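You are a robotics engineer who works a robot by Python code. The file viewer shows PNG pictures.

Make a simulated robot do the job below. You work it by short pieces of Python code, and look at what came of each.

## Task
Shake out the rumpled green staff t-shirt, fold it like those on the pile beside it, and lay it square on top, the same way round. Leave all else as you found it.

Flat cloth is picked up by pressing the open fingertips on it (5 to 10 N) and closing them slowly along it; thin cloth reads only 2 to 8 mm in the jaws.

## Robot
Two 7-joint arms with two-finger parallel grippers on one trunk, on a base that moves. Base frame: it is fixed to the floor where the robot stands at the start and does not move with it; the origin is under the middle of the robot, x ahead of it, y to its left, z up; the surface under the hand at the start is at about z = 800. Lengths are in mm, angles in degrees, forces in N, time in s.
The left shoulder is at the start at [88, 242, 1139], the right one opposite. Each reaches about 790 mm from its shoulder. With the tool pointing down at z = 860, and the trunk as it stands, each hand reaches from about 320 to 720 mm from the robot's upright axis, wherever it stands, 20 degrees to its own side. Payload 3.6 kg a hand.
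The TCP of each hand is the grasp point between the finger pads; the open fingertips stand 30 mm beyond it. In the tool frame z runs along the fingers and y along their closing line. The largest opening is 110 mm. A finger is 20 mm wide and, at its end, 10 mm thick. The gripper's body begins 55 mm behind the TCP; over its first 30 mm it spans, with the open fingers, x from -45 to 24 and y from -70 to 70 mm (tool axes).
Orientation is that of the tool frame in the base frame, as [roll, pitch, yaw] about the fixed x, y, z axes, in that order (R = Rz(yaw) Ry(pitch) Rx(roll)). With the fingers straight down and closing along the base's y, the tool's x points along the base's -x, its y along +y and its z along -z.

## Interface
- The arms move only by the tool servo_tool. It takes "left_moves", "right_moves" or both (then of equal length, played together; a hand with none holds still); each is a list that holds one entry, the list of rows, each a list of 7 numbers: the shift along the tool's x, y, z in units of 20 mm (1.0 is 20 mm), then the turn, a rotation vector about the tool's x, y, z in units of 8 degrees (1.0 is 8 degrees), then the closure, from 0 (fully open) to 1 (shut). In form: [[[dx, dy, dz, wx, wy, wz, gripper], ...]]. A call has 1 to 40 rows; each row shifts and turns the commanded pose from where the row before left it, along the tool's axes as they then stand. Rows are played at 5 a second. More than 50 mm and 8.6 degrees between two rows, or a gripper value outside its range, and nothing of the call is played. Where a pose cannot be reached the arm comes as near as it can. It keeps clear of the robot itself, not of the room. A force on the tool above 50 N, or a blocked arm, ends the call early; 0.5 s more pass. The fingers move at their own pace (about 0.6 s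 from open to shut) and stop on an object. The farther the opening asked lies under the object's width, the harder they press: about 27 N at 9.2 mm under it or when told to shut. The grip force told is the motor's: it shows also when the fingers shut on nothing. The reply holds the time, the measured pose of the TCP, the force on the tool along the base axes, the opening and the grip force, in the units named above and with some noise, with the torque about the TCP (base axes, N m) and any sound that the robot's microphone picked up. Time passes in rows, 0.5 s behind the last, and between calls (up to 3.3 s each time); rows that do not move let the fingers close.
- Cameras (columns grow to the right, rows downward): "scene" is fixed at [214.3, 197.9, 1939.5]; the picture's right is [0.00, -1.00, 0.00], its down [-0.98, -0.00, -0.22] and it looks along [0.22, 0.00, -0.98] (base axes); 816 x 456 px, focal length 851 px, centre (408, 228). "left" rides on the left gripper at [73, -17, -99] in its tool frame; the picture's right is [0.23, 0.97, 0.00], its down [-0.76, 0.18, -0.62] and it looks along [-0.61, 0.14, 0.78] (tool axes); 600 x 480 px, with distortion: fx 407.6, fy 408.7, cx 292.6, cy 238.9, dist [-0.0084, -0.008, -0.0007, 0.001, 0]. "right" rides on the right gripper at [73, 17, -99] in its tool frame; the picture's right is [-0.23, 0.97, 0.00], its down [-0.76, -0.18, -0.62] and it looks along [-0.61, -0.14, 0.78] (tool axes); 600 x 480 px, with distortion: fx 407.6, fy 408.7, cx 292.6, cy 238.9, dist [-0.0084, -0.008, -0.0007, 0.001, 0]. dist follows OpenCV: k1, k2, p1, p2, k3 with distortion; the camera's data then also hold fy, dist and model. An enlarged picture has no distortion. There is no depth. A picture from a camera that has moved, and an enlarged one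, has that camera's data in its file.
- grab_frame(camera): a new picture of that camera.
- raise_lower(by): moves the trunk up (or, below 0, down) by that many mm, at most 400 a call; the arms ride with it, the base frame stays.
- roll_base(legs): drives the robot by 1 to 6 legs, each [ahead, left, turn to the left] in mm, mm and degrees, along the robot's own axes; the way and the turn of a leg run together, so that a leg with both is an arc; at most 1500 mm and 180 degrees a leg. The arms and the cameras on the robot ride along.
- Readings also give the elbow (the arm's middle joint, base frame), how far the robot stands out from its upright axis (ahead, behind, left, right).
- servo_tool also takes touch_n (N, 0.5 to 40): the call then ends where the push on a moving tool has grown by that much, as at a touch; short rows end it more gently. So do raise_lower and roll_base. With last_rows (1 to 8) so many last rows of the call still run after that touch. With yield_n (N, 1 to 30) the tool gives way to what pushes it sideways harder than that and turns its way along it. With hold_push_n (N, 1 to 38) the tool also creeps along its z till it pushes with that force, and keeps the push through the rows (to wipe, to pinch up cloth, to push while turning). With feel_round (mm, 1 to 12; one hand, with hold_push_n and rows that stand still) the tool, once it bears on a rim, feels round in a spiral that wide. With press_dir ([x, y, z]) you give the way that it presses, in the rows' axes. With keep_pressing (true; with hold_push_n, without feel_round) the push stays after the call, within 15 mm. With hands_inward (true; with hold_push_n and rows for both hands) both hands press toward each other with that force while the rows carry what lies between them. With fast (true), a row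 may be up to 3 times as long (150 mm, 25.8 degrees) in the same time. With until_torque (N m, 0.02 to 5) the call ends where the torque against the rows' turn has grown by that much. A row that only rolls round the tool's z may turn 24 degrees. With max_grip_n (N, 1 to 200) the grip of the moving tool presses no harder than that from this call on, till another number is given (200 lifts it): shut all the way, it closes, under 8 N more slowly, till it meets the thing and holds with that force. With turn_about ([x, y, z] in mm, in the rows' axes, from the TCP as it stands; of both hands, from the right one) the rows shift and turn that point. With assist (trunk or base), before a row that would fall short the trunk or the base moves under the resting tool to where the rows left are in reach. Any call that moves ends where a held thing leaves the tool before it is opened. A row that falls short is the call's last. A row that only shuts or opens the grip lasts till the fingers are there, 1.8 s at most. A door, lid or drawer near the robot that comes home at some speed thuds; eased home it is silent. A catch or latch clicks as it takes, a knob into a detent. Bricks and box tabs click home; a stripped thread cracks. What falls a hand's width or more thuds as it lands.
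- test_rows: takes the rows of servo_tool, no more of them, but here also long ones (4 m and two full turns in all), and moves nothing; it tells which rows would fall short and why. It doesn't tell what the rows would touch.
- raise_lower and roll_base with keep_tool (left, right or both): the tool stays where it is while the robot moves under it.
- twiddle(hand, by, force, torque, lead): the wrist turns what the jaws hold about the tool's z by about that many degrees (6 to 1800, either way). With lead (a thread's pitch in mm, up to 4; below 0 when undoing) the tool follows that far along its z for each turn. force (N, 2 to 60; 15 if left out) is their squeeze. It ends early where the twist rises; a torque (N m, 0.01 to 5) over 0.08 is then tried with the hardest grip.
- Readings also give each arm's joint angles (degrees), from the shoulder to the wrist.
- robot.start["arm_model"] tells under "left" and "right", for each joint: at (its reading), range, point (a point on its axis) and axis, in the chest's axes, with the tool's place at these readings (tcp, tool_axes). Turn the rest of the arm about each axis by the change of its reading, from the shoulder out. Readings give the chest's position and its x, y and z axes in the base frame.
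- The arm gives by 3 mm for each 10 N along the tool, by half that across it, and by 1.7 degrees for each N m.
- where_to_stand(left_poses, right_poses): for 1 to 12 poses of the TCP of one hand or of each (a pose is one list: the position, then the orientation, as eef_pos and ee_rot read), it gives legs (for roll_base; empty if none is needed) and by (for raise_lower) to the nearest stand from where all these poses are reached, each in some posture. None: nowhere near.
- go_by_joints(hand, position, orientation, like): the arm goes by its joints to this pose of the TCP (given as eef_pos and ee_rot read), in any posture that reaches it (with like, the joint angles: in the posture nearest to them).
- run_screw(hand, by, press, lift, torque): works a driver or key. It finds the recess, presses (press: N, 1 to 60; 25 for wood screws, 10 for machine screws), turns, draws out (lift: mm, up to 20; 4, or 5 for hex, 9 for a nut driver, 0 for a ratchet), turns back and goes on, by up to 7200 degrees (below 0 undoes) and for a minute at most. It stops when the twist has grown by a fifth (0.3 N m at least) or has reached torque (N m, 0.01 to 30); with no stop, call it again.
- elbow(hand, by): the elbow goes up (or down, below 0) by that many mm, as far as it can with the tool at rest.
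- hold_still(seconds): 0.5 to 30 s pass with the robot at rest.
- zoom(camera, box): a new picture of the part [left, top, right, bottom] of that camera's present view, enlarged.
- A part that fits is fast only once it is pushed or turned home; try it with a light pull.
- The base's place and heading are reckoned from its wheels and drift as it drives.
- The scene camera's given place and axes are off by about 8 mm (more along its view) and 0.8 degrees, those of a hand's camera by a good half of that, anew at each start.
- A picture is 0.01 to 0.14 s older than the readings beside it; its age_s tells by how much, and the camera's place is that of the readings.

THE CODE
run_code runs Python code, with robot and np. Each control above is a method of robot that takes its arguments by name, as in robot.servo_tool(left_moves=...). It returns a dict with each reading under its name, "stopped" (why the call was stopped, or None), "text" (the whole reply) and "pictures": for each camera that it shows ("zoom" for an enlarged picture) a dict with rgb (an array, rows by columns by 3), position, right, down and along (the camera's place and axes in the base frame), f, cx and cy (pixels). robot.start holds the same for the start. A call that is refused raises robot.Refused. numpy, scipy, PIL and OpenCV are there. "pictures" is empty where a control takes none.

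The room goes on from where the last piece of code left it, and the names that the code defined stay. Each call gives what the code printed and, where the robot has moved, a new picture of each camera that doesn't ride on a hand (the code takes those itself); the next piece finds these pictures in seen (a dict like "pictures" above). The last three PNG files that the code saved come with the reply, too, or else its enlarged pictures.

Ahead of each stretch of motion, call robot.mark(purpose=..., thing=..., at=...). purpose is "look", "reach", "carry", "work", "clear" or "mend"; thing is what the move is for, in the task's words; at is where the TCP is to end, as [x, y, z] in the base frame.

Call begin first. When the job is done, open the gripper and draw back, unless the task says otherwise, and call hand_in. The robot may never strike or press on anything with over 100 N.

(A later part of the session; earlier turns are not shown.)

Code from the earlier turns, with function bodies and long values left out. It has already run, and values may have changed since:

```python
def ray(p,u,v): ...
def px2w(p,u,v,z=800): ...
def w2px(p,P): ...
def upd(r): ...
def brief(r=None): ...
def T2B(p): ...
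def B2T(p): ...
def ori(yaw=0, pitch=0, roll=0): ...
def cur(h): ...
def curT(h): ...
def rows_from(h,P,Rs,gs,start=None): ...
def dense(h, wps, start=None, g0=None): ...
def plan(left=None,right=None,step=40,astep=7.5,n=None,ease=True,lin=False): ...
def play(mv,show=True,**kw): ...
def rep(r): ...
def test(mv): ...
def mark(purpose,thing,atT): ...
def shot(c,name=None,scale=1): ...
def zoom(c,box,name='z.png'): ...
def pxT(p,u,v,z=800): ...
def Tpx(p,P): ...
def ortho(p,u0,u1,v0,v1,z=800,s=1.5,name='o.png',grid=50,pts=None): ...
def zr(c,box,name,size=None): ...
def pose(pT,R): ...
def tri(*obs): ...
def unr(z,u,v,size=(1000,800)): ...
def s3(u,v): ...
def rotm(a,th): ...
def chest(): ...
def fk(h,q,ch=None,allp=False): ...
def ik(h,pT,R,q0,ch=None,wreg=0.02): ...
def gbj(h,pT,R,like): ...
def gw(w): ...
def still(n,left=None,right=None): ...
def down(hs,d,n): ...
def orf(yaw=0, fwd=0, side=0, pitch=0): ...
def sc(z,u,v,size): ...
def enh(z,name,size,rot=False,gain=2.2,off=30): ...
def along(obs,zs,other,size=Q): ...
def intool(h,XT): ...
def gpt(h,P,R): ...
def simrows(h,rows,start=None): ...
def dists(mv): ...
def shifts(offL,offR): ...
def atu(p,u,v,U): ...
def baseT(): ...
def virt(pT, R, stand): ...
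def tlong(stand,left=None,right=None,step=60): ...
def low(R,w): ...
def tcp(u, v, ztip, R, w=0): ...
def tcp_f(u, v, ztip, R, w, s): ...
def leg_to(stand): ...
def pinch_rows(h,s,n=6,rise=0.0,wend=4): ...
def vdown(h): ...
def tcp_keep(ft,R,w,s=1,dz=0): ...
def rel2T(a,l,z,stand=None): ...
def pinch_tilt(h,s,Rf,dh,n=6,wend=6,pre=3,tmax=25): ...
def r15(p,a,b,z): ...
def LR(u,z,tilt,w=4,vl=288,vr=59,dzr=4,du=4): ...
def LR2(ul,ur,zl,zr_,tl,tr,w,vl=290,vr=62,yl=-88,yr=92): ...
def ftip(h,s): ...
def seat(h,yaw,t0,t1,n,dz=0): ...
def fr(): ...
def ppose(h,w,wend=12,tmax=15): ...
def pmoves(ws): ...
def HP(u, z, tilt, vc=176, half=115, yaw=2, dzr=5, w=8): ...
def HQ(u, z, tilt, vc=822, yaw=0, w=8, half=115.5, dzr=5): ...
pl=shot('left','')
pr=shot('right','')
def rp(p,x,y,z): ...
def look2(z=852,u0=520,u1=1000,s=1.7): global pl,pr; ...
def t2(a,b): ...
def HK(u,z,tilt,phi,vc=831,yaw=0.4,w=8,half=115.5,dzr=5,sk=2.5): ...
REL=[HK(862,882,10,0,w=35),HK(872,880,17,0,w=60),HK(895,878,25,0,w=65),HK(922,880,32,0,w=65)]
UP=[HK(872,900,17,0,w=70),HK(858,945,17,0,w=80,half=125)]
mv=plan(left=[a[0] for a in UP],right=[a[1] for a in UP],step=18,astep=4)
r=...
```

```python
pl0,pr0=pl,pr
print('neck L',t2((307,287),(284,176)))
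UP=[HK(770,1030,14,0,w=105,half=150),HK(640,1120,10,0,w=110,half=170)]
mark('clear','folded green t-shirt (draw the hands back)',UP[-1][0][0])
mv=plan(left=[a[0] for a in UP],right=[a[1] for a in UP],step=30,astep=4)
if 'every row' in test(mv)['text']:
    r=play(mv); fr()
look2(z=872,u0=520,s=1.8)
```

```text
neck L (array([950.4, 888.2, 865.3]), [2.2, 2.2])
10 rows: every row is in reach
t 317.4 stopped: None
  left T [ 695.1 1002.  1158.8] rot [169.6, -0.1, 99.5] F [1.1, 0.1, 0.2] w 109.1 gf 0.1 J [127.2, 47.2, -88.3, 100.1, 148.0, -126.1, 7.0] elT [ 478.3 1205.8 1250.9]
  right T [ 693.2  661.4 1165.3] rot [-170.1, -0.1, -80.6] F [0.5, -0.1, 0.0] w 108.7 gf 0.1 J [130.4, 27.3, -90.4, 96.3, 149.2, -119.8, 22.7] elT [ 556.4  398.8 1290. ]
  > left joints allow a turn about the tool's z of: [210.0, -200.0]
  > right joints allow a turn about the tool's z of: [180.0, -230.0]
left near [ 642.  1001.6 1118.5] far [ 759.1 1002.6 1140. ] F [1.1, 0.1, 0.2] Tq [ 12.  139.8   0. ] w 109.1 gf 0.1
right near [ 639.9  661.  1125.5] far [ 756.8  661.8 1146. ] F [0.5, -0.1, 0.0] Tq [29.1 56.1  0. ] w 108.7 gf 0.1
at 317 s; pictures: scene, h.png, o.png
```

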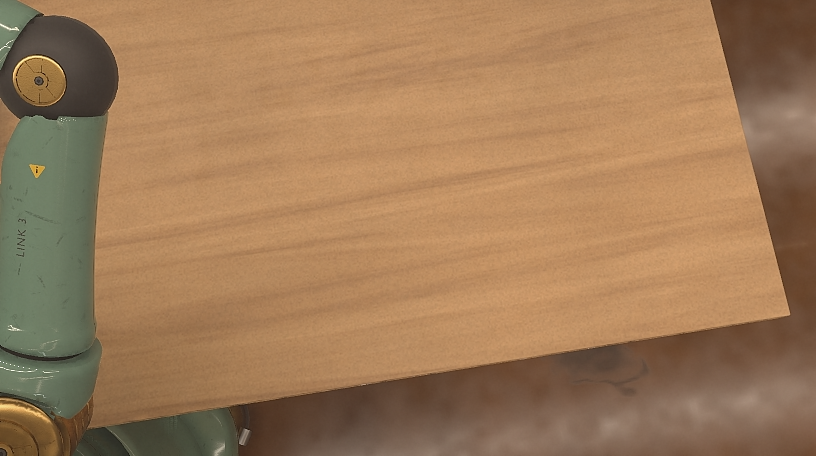

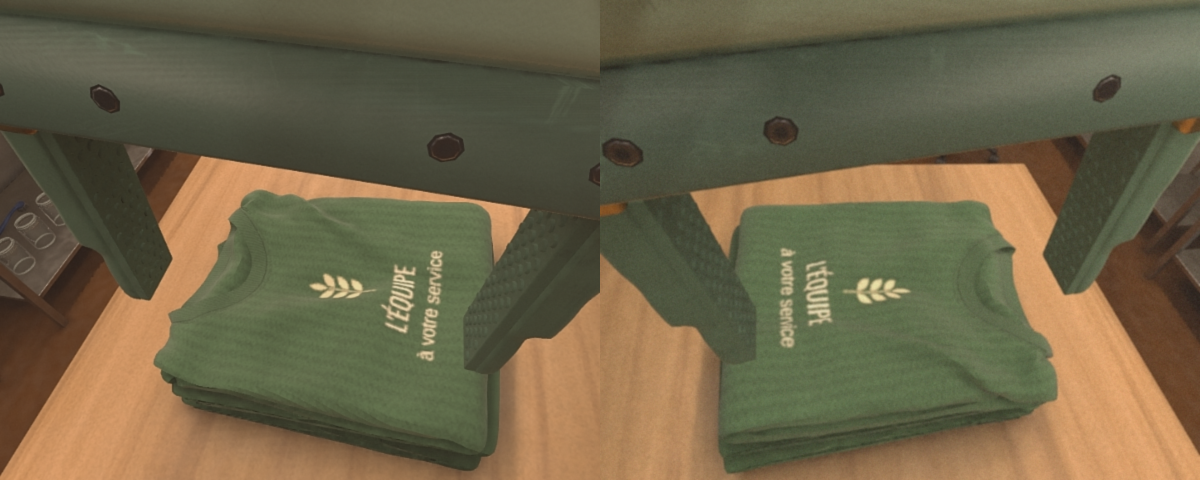

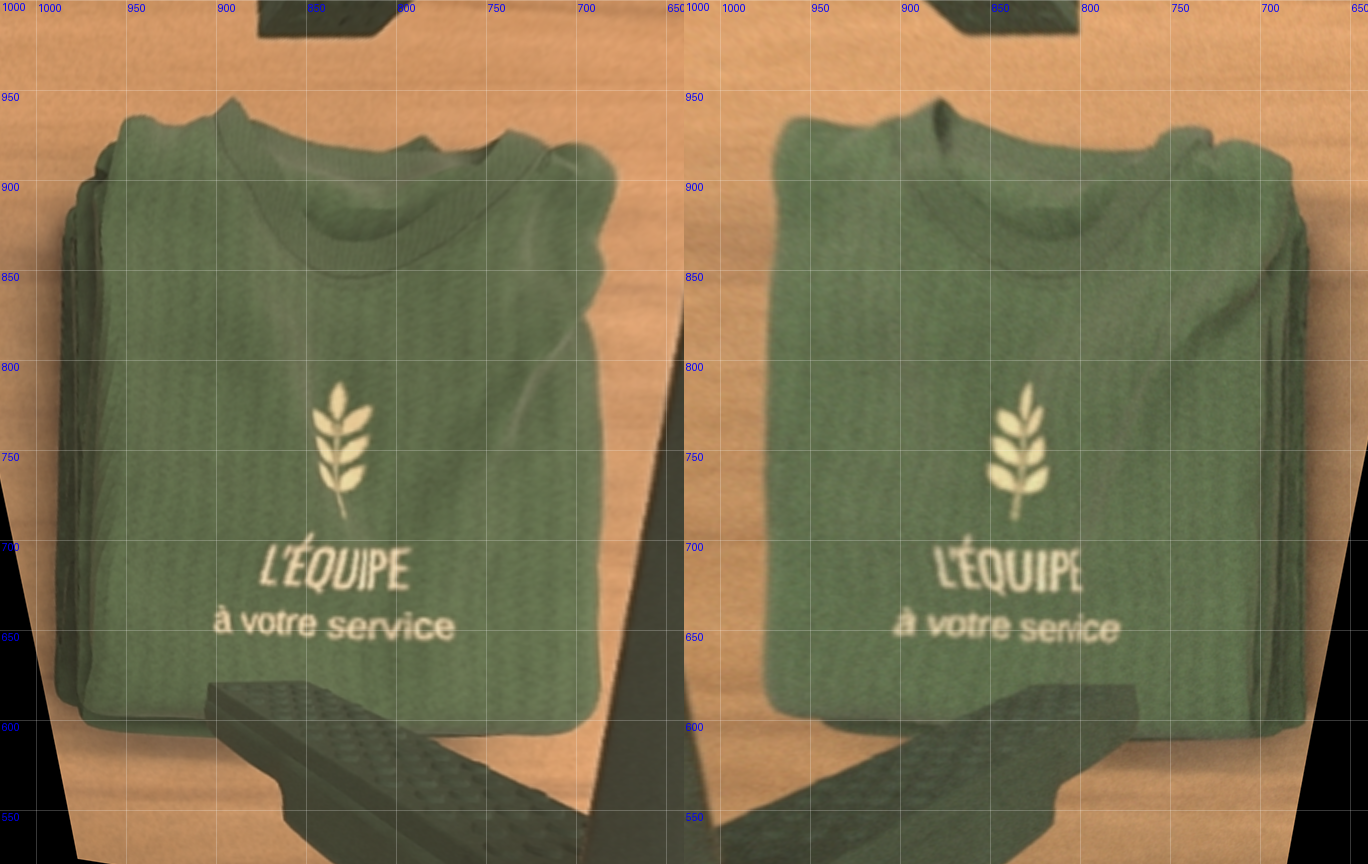

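```python
ZL=zr('left',(80,0,460,304),'z1.png',(1300,1040)); ZR=zr('right',(120,0,500,304),'z2.png',(1300,1040))
print('stem',t2((375,291),(243,291)),'top',t2((310,286),(309,293)))
```

```text
stem (array([711.3, 833.4, 876.6]), [0.4, 0.4]) top (array([787.9, 829. , 865.9]), [0.3, 0.3])
at 317 s; pictures: z1.png, z2.png
```

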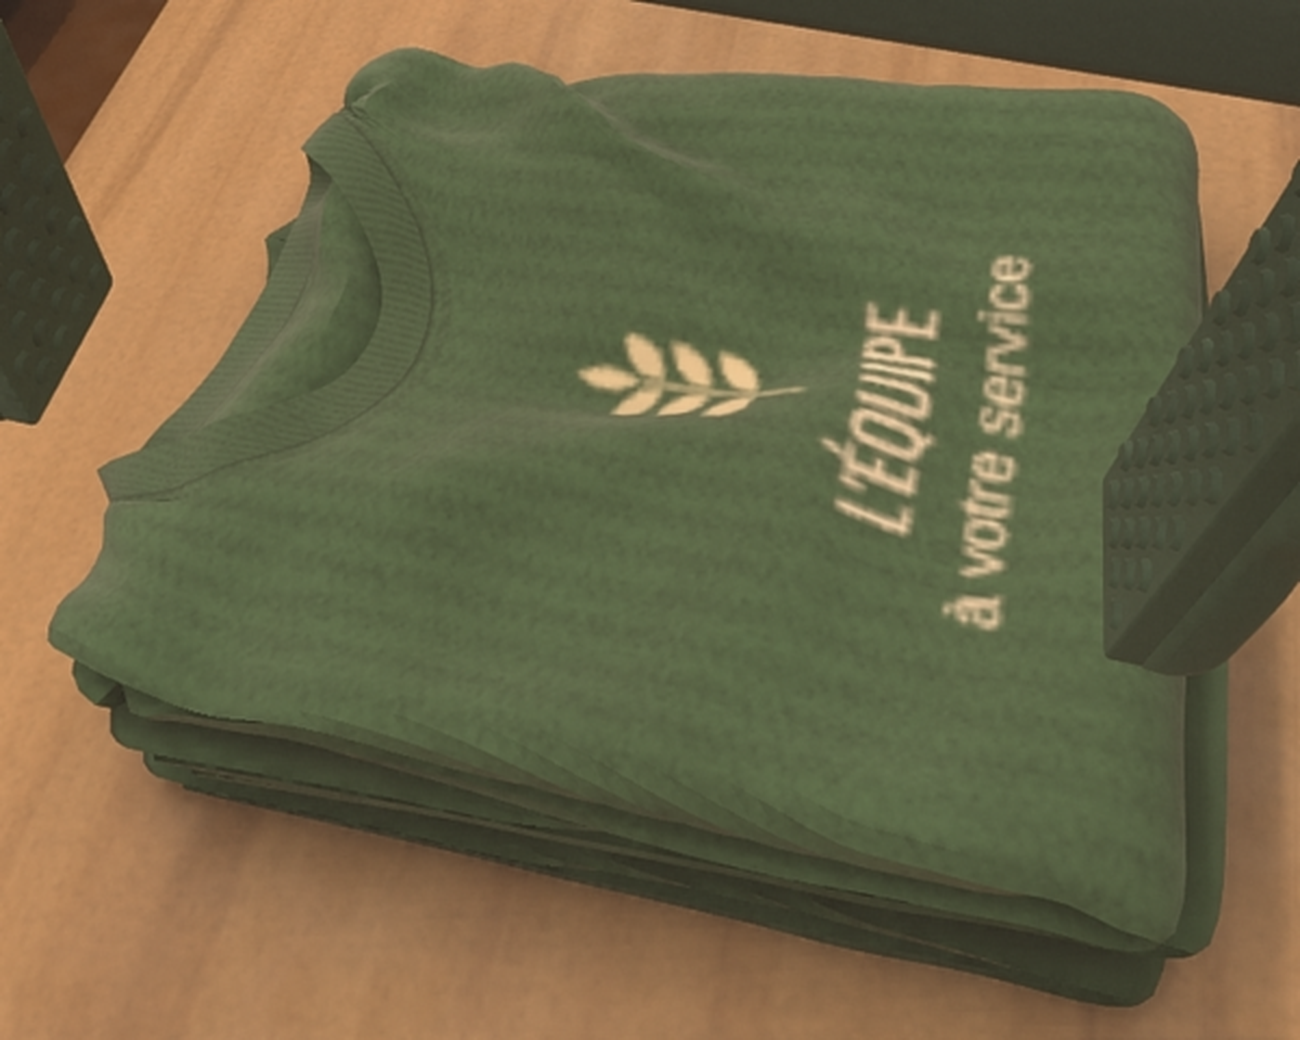

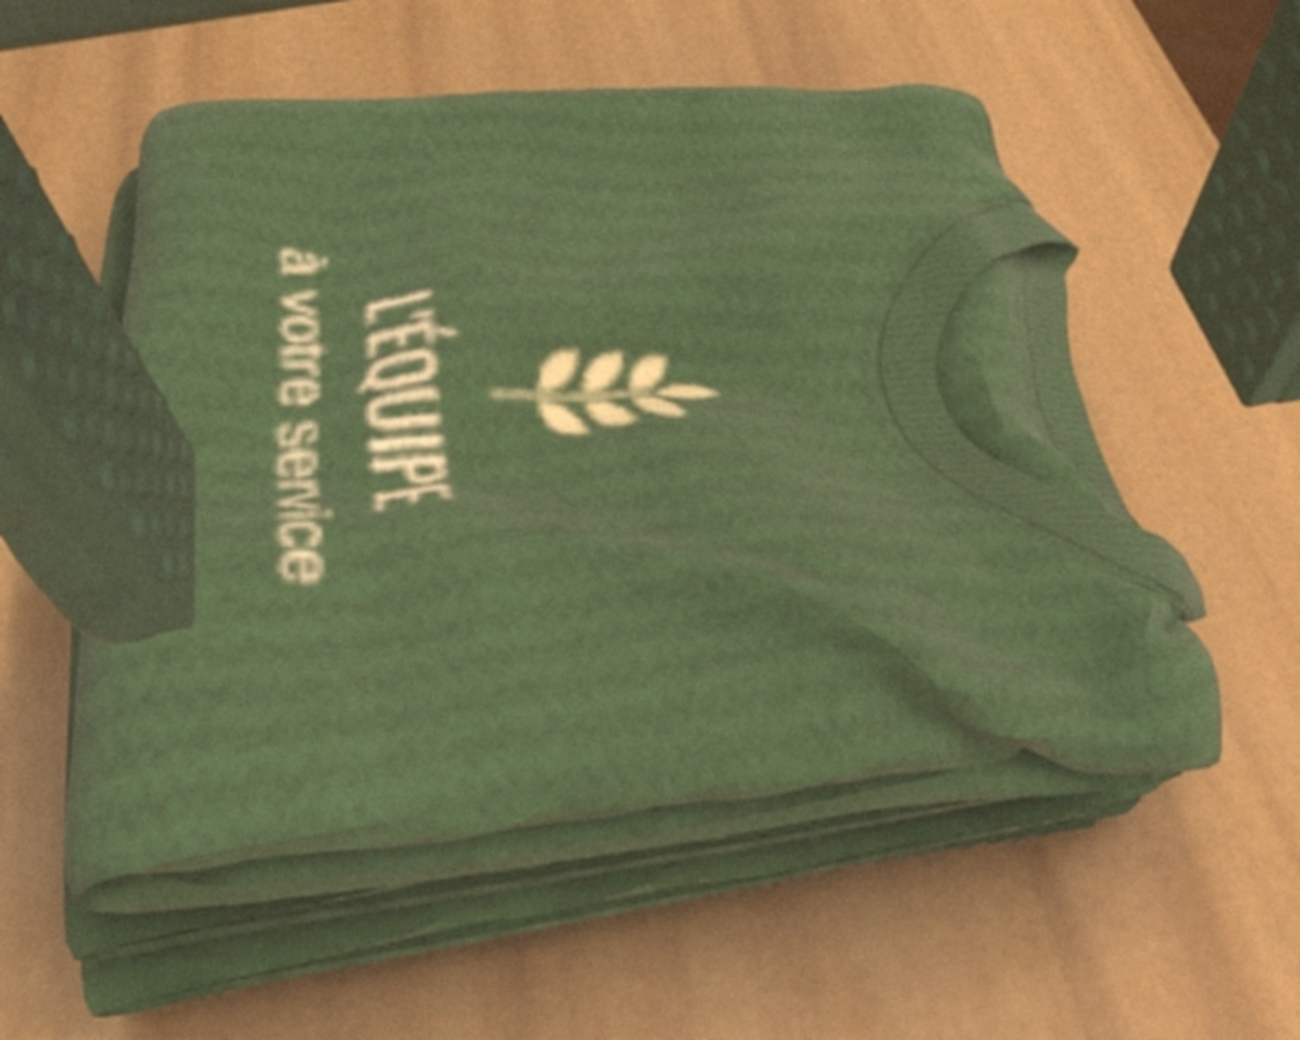

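Request:
hand_in()

```text
Handed in.
```

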